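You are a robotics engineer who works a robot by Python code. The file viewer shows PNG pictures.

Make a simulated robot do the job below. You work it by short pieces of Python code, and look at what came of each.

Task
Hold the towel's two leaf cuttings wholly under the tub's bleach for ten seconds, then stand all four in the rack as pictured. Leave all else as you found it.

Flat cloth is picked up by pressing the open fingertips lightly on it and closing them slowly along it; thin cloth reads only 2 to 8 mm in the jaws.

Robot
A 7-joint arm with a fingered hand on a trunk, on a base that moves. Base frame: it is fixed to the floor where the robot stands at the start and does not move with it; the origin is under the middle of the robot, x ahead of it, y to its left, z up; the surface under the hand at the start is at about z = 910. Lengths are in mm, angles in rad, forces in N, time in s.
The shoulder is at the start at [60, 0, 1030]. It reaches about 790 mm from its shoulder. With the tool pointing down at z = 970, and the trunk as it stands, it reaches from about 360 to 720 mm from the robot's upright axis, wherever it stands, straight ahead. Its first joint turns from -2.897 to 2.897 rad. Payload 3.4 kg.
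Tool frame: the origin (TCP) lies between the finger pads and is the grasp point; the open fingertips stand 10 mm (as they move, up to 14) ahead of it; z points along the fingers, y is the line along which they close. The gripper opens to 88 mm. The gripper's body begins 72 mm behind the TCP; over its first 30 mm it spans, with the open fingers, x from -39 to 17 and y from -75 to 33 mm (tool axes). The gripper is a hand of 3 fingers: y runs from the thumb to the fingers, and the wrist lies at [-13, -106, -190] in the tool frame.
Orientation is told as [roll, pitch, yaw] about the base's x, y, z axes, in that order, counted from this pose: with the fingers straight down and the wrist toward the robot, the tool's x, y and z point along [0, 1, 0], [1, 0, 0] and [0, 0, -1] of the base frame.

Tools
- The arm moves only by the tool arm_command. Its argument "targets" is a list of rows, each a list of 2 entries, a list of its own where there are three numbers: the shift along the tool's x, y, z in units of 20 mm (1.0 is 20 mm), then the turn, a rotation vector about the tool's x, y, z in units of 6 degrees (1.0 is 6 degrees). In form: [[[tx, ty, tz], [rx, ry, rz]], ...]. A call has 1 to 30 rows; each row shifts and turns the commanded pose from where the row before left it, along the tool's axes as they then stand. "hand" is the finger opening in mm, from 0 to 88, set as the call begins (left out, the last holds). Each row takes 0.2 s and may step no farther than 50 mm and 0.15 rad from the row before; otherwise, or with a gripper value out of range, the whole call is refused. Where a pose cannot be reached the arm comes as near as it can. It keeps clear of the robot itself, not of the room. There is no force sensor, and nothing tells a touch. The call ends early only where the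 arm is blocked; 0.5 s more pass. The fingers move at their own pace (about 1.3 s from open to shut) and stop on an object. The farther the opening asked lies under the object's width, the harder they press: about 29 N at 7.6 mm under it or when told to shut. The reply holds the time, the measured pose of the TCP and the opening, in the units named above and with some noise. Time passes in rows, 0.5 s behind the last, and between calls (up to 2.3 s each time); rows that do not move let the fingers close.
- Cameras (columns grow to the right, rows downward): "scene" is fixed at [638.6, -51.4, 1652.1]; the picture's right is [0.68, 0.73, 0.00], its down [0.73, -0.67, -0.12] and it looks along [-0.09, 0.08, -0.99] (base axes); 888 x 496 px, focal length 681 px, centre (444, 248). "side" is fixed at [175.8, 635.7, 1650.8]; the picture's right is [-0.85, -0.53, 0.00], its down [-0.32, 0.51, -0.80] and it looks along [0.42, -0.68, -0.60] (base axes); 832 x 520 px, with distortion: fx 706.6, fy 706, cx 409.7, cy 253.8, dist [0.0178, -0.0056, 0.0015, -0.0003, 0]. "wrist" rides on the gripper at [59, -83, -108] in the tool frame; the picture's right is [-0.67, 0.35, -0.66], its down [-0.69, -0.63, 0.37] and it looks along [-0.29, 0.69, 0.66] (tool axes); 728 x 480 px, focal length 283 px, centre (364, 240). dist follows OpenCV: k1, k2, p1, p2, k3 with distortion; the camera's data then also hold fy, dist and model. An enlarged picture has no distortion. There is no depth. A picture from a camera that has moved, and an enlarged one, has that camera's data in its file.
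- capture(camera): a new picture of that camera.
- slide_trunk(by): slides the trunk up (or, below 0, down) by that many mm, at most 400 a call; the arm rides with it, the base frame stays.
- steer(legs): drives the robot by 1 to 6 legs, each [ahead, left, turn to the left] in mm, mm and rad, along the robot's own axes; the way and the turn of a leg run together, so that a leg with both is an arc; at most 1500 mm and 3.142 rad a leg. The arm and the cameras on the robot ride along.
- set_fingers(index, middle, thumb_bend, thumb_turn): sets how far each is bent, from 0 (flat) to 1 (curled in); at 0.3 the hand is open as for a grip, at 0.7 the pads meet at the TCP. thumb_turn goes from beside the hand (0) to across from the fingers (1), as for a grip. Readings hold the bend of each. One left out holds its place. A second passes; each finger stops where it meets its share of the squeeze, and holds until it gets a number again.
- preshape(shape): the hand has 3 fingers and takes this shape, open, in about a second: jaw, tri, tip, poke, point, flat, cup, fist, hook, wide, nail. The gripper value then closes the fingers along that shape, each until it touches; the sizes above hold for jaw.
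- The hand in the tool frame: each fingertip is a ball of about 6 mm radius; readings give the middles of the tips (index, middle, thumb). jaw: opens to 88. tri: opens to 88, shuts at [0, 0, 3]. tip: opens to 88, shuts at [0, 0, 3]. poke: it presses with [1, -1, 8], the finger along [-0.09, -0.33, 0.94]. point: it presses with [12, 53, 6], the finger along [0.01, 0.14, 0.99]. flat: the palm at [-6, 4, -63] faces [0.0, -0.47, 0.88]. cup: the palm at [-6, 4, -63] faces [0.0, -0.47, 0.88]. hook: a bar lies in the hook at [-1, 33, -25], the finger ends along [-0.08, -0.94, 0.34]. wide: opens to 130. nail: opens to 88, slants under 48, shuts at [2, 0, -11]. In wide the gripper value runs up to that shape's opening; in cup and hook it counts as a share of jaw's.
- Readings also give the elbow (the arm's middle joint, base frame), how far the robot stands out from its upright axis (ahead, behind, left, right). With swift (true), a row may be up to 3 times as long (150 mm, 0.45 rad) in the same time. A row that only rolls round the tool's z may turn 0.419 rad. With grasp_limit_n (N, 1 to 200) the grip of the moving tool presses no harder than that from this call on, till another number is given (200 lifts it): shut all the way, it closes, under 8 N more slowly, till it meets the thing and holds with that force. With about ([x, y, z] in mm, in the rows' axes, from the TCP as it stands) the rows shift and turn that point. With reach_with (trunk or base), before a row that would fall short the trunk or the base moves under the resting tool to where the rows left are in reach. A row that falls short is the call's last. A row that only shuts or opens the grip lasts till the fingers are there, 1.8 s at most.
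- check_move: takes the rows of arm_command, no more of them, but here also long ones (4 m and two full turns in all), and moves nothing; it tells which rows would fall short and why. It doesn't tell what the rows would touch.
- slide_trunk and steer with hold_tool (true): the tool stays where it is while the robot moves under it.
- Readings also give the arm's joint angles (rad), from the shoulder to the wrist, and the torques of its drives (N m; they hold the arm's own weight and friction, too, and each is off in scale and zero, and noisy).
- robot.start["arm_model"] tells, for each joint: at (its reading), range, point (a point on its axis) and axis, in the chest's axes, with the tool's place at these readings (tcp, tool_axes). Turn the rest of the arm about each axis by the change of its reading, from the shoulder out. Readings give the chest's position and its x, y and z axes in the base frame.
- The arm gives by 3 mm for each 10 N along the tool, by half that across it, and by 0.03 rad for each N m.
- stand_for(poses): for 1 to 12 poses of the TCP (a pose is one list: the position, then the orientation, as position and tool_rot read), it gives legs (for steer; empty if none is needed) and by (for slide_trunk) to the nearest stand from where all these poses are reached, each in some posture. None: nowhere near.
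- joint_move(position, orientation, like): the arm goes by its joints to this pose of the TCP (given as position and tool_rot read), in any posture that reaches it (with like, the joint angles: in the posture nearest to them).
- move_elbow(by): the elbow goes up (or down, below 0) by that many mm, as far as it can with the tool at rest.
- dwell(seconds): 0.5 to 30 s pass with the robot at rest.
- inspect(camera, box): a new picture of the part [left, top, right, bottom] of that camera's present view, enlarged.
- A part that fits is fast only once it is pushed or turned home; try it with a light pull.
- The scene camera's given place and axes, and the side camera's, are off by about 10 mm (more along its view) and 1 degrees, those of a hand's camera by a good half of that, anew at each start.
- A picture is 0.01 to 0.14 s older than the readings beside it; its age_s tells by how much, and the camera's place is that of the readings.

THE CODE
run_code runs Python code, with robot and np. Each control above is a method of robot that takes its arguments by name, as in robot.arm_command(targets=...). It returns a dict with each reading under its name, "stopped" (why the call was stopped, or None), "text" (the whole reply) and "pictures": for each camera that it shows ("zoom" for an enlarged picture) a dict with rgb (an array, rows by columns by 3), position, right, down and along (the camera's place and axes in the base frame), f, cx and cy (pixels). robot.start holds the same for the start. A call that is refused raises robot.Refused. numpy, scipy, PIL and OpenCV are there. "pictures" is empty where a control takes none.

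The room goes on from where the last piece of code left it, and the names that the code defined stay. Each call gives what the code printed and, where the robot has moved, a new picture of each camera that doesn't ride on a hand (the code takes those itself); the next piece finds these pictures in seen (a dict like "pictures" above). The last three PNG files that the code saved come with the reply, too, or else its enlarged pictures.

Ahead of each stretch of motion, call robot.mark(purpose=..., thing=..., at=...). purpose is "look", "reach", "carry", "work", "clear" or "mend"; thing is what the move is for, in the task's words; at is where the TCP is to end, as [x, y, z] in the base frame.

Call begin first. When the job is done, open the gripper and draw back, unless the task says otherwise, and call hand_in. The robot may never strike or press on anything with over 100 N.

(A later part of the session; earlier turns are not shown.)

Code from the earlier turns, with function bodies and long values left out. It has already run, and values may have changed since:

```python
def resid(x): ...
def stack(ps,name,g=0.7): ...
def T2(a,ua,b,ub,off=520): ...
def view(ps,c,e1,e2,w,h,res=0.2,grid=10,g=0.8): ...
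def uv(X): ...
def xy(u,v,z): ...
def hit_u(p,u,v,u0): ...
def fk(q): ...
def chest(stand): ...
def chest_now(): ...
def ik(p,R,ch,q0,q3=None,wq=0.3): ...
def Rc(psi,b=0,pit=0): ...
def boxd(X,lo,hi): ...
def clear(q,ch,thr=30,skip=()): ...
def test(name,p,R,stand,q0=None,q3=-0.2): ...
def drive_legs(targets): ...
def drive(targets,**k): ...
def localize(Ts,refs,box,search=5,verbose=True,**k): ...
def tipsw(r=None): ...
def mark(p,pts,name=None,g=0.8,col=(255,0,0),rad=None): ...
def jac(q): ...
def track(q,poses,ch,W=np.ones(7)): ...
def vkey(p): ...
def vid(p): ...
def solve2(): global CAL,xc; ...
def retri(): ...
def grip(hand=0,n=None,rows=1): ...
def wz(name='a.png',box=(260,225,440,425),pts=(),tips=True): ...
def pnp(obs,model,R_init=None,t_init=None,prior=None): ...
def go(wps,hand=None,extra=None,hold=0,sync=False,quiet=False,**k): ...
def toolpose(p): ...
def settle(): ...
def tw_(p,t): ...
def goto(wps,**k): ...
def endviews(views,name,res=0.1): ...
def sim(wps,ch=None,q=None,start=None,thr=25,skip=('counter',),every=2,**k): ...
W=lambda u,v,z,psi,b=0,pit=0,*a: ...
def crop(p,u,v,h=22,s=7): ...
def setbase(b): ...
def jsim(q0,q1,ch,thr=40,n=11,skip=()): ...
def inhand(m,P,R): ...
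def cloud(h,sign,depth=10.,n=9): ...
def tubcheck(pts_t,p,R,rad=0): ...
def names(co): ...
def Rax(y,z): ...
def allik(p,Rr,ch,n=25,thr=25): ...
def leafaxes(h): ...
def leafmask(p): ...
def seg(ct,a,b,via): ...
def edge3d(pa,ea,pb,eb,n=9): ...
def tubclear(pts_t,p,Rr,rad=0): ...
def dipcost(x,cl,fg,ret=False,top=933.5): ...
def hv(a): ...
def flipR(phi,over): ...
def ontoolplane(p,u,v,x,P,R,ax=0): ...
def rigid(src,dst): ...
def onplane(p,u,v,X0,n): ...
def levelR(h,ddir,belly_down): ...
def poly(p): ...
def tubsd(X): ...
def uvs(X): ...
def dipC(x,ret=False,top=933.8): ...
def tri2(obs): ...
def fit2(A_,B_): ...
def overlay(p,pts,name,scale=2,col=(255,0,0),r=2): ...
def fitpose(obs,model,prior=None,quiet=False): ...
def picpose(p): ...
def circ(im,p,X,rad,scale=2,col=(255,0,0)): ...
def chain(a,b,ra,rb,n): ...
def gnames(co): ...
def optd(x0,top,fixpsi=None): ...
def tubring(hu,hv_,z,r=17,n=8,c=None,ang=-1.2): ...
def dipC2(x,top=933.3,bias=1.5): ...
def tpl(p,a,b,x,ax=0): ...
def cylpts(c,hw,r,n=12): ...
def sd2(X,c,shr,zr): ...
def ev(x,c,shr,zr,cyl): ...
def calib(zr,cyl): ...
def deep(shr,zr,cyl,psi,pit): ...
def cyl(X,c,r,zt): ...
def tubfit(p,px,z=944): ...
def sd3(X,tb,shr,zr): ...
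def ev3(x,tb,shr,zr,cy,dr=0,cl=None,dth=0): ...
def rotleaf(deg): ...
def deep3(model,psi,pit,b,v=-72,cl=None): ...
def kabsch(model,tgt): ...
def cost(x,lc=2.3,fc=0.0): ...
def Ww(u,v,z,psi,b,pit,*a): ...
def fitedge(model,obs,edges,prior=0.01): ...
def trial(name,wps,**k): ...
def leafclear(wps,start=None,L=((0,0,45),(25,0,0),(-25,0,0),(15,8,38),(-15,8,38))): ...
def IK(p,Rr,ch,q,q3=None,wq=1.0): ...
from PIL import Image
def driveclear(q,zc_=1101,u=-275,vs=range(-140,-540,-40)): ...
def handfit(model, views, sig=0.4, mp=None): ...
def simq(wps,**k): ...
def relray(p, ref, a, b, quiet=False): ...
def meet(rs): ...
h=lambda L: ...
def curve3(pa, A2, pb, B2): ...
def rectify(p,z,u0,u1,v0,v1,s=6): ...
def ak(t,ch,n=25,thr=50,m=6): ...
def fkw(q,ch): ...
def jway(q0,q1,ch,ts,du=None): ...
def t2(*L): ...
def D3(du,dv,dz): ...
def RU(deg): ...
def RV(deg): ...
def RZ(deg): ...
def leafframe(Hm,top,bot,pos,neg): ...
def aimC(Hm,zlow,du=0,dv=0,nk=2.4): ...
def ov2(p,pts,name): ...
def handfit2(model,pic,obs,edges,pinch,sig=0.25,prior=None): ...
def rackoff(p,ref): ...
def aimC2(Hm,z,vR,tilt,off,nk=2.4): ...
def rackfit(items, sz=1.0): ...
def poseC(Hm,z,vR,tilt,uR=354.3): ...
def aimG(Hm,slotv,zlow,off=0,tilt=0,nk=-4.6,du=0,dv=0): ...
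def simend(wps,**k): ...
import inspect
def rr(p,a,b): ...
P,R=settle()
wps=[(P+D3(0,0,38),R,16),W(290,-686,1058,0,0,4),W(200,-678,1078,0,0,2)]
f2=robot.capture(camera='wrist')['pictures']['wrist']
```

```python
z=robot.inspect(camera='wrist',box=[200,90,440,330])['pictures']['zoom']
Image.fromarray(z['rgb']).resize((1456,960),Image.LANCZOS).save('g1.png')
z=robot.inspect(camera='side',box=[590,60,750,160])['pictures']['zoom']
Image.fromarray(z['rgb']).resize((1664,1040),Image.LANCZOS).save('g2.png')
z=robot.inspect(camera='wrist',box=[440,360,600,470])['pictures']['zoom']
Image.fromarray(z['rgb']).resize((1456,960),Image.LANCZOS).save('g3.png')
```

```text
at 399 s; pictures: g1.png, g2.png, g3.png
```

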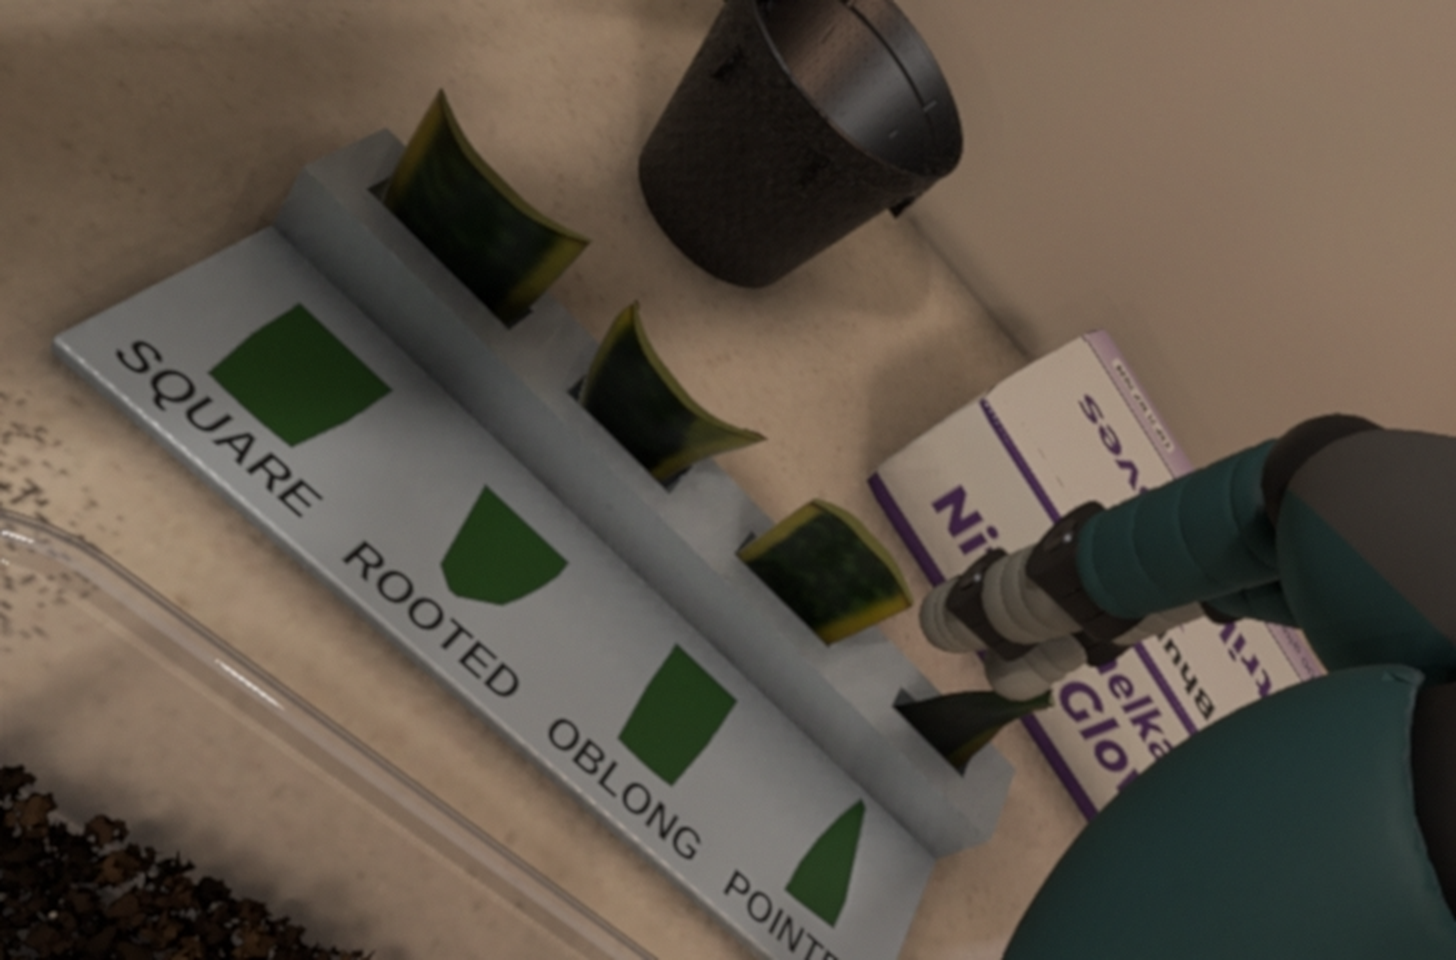

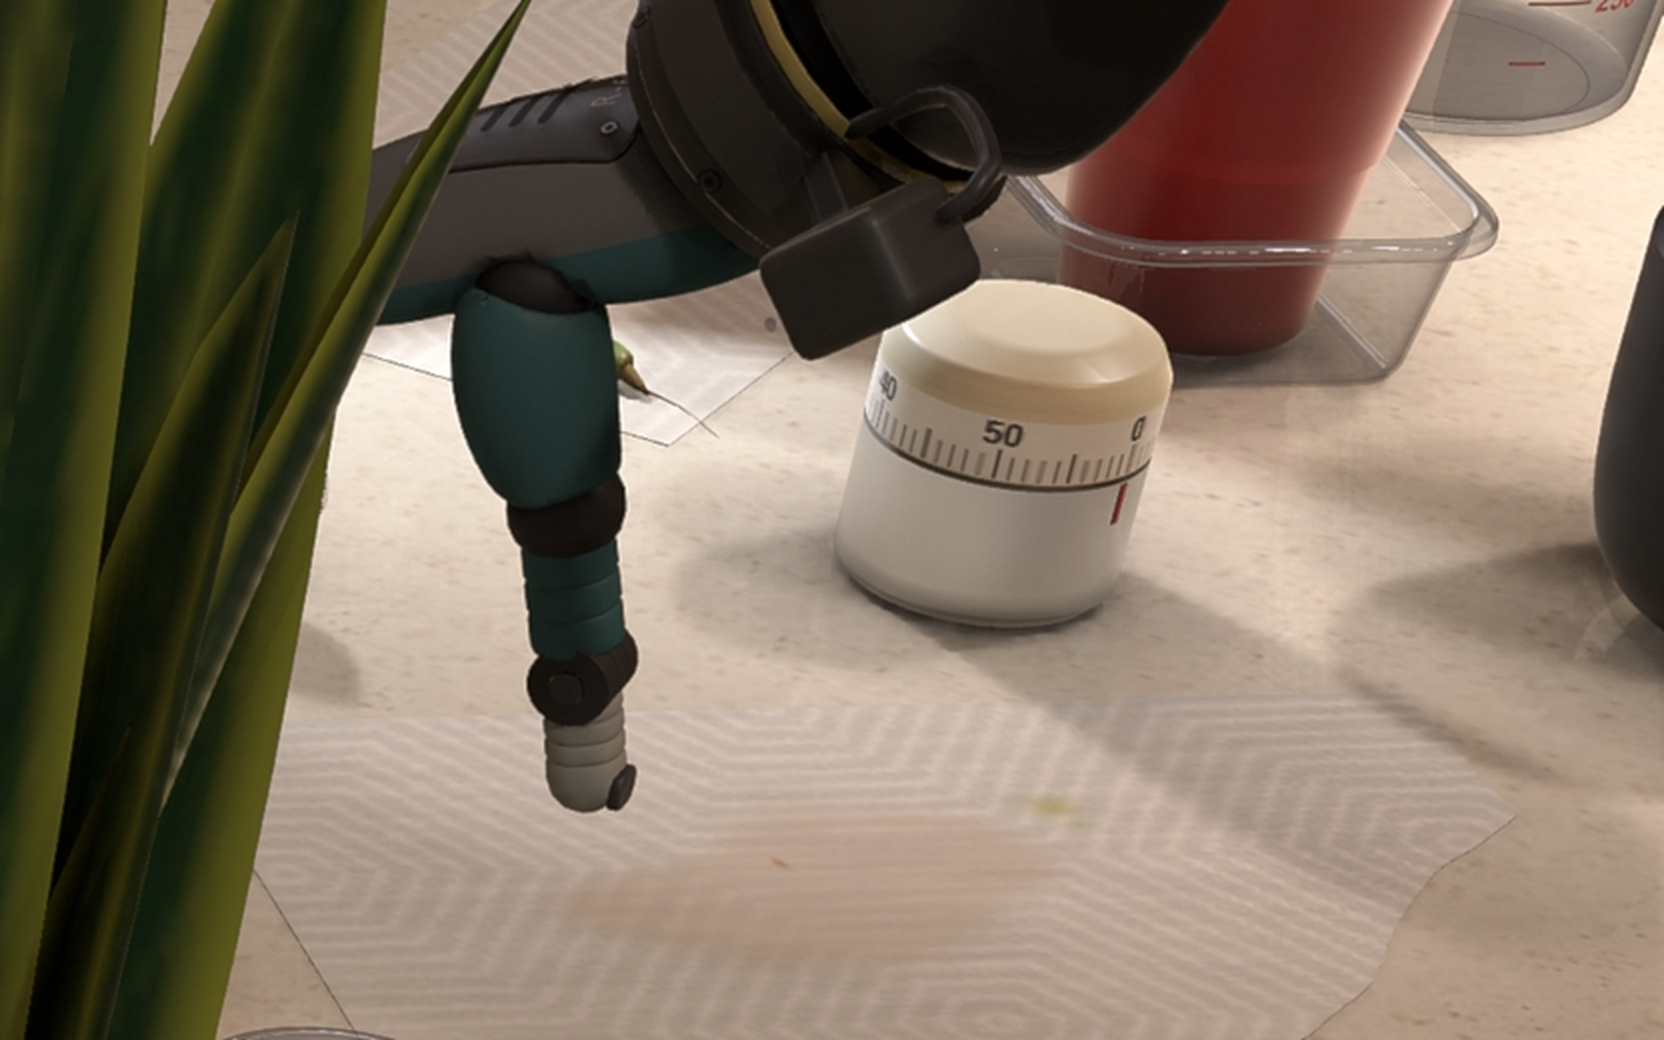

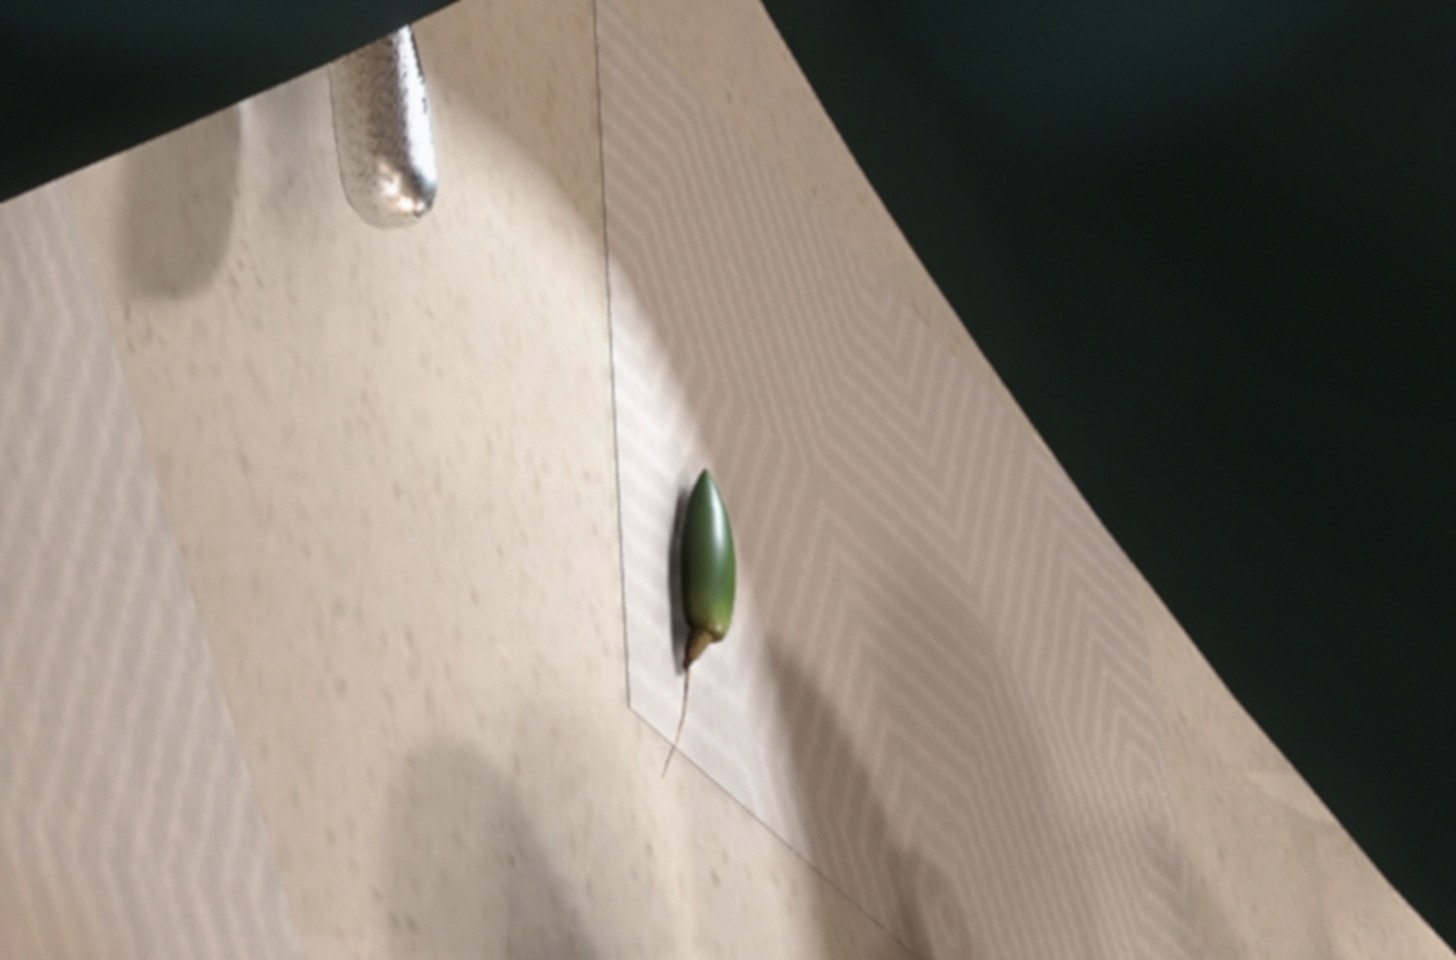

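```python
for cam in ('scene','side'):
    a=robot.start['pictures'][cam]['rgb'];b=robot.capture(camera=cam)['pictures'][cam]['rgb']
    im=np.vstack([a,b]);Image.fromarray(im).resize((int(im.shape[1]*1.5),int(im.shape[0]*1.5)),Image.LANCZOS).save(f'cmp_{cam}.png')
```

```text
at 399 s; pictures: cmp_scene.png, cmp_side.png
```

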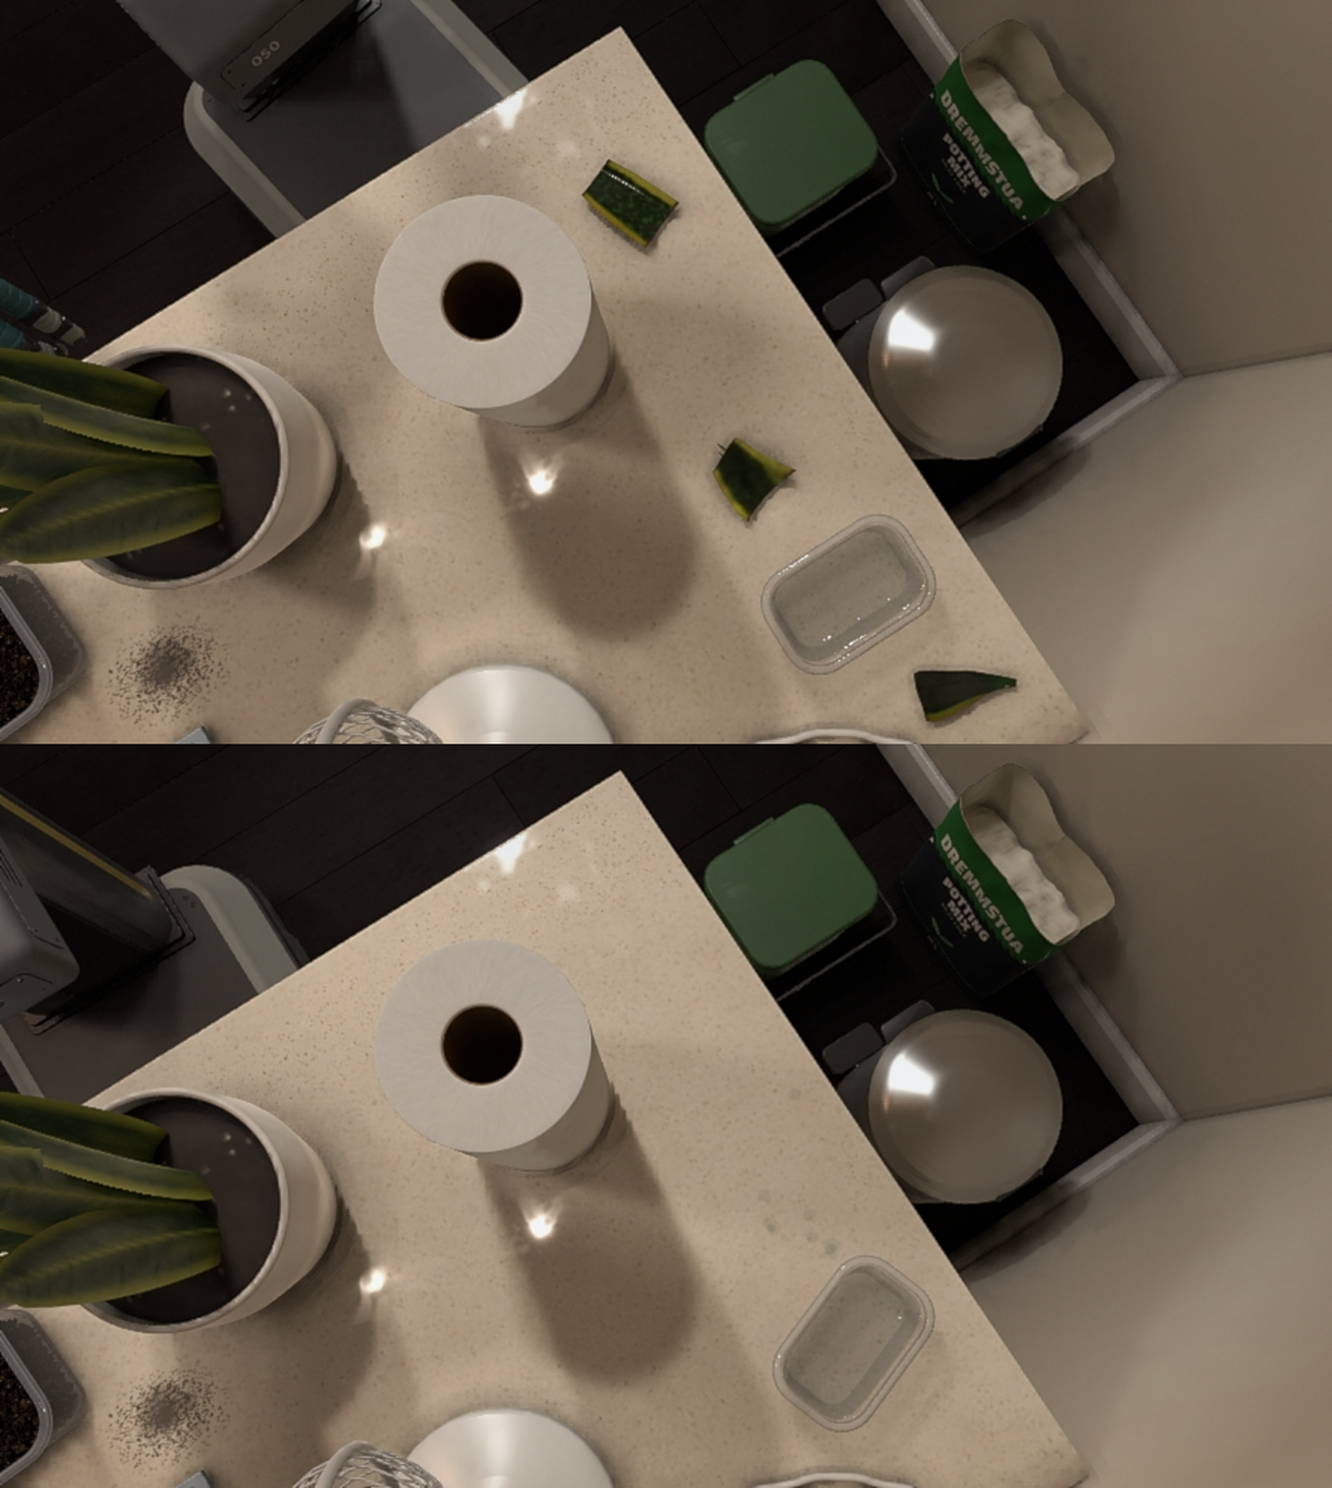

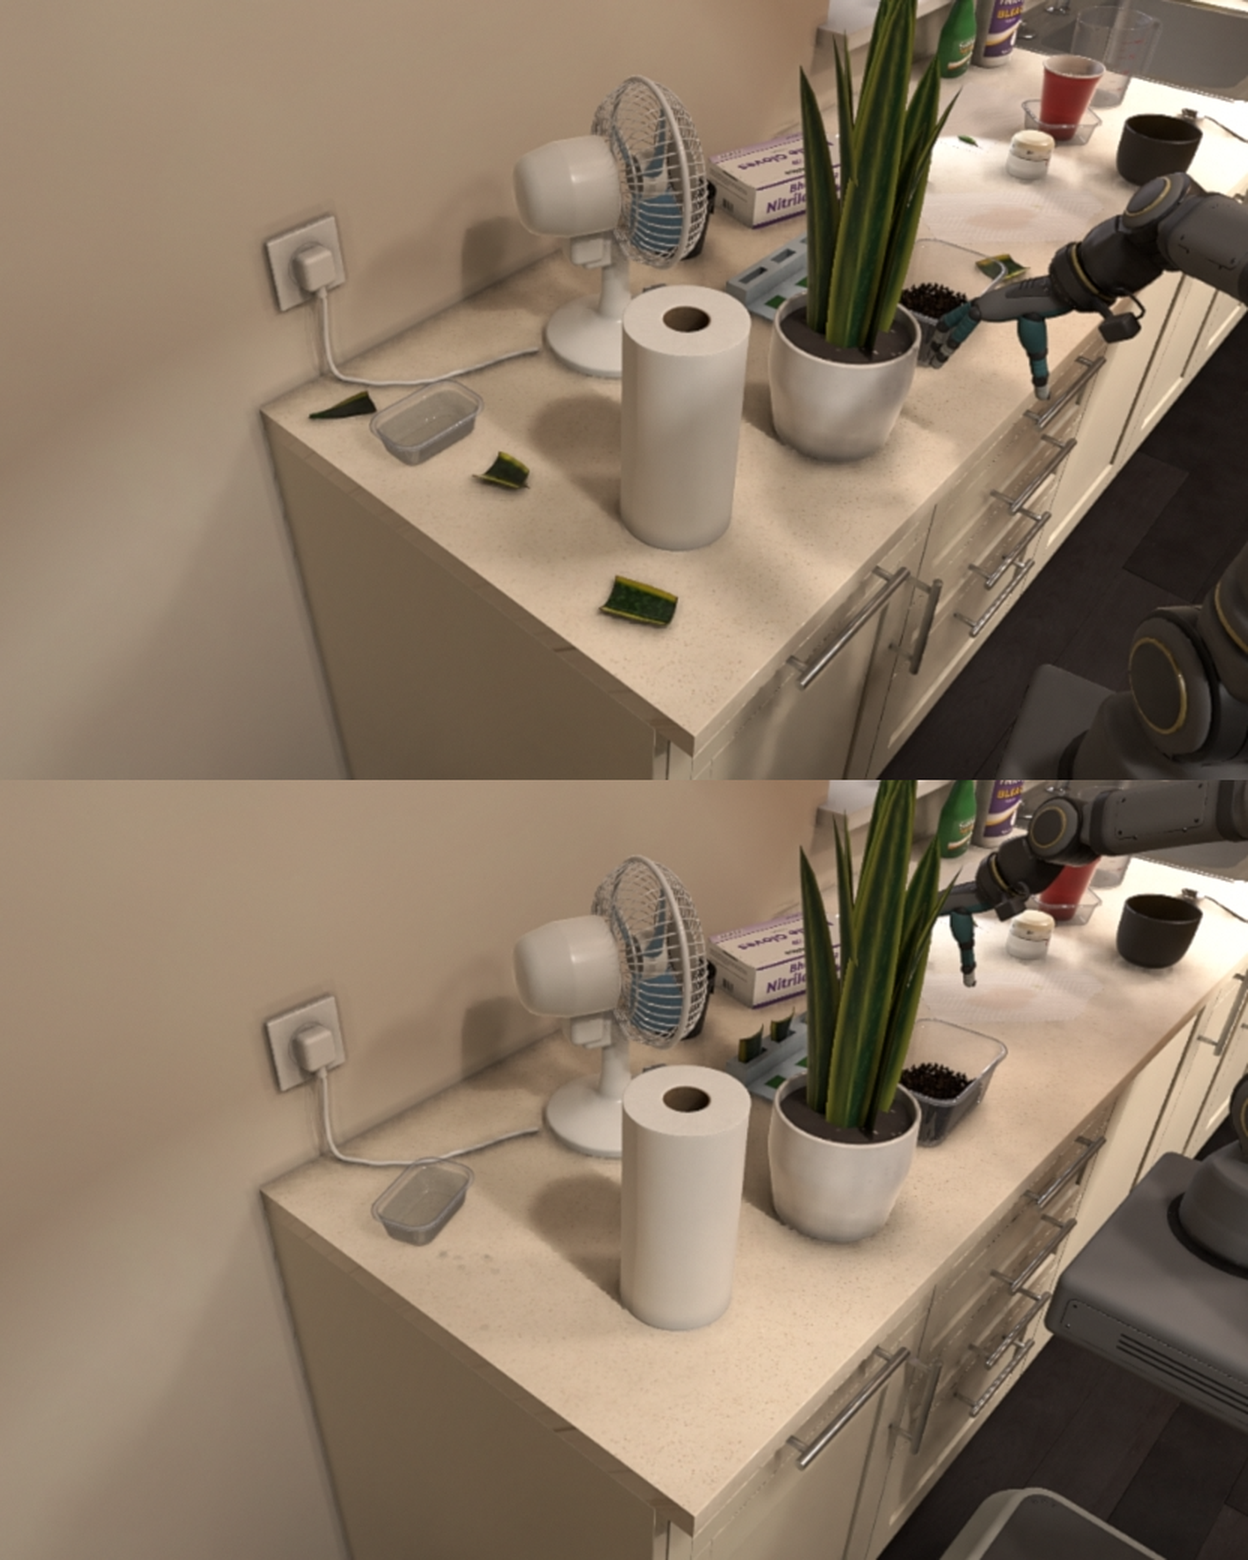

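```python
a=robot.start['pictures']['scene'];b=robot.capture(camera='scene')['pictures']['scene']
box=(490,325,640,475)
ims=[Image.fromarray(p['rgb']).crop(box).resize((750,750),Image.LANCZOS) for p in (a,b)]
im=Image.new('RGB',(1500,750));im.paste(ims[0],(0,0));im.paste(ims[1],(750,0));im.save('tub.png')
```

```text
at 399 s; pictures: tub.png
```

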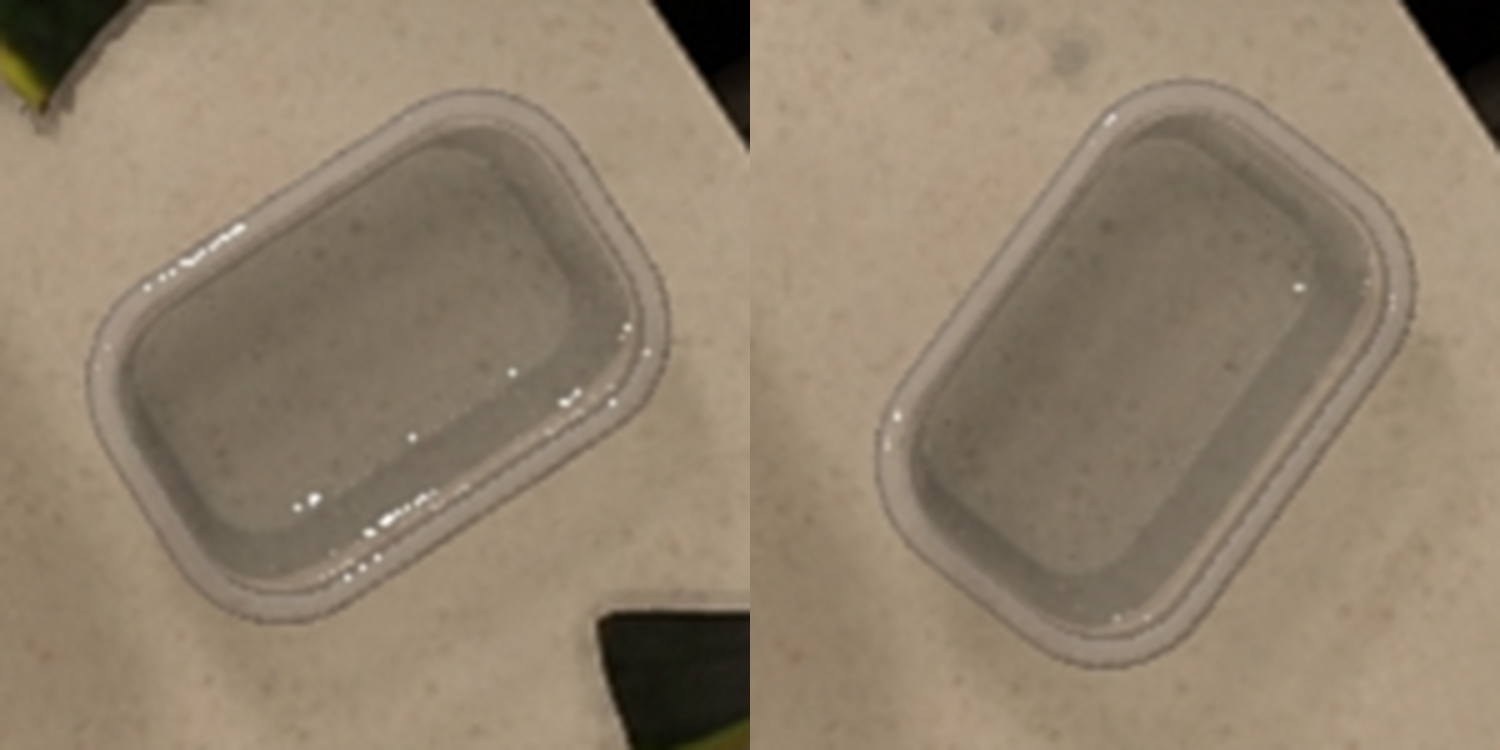

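Request:
hand_in()

```text
Handed in.
```

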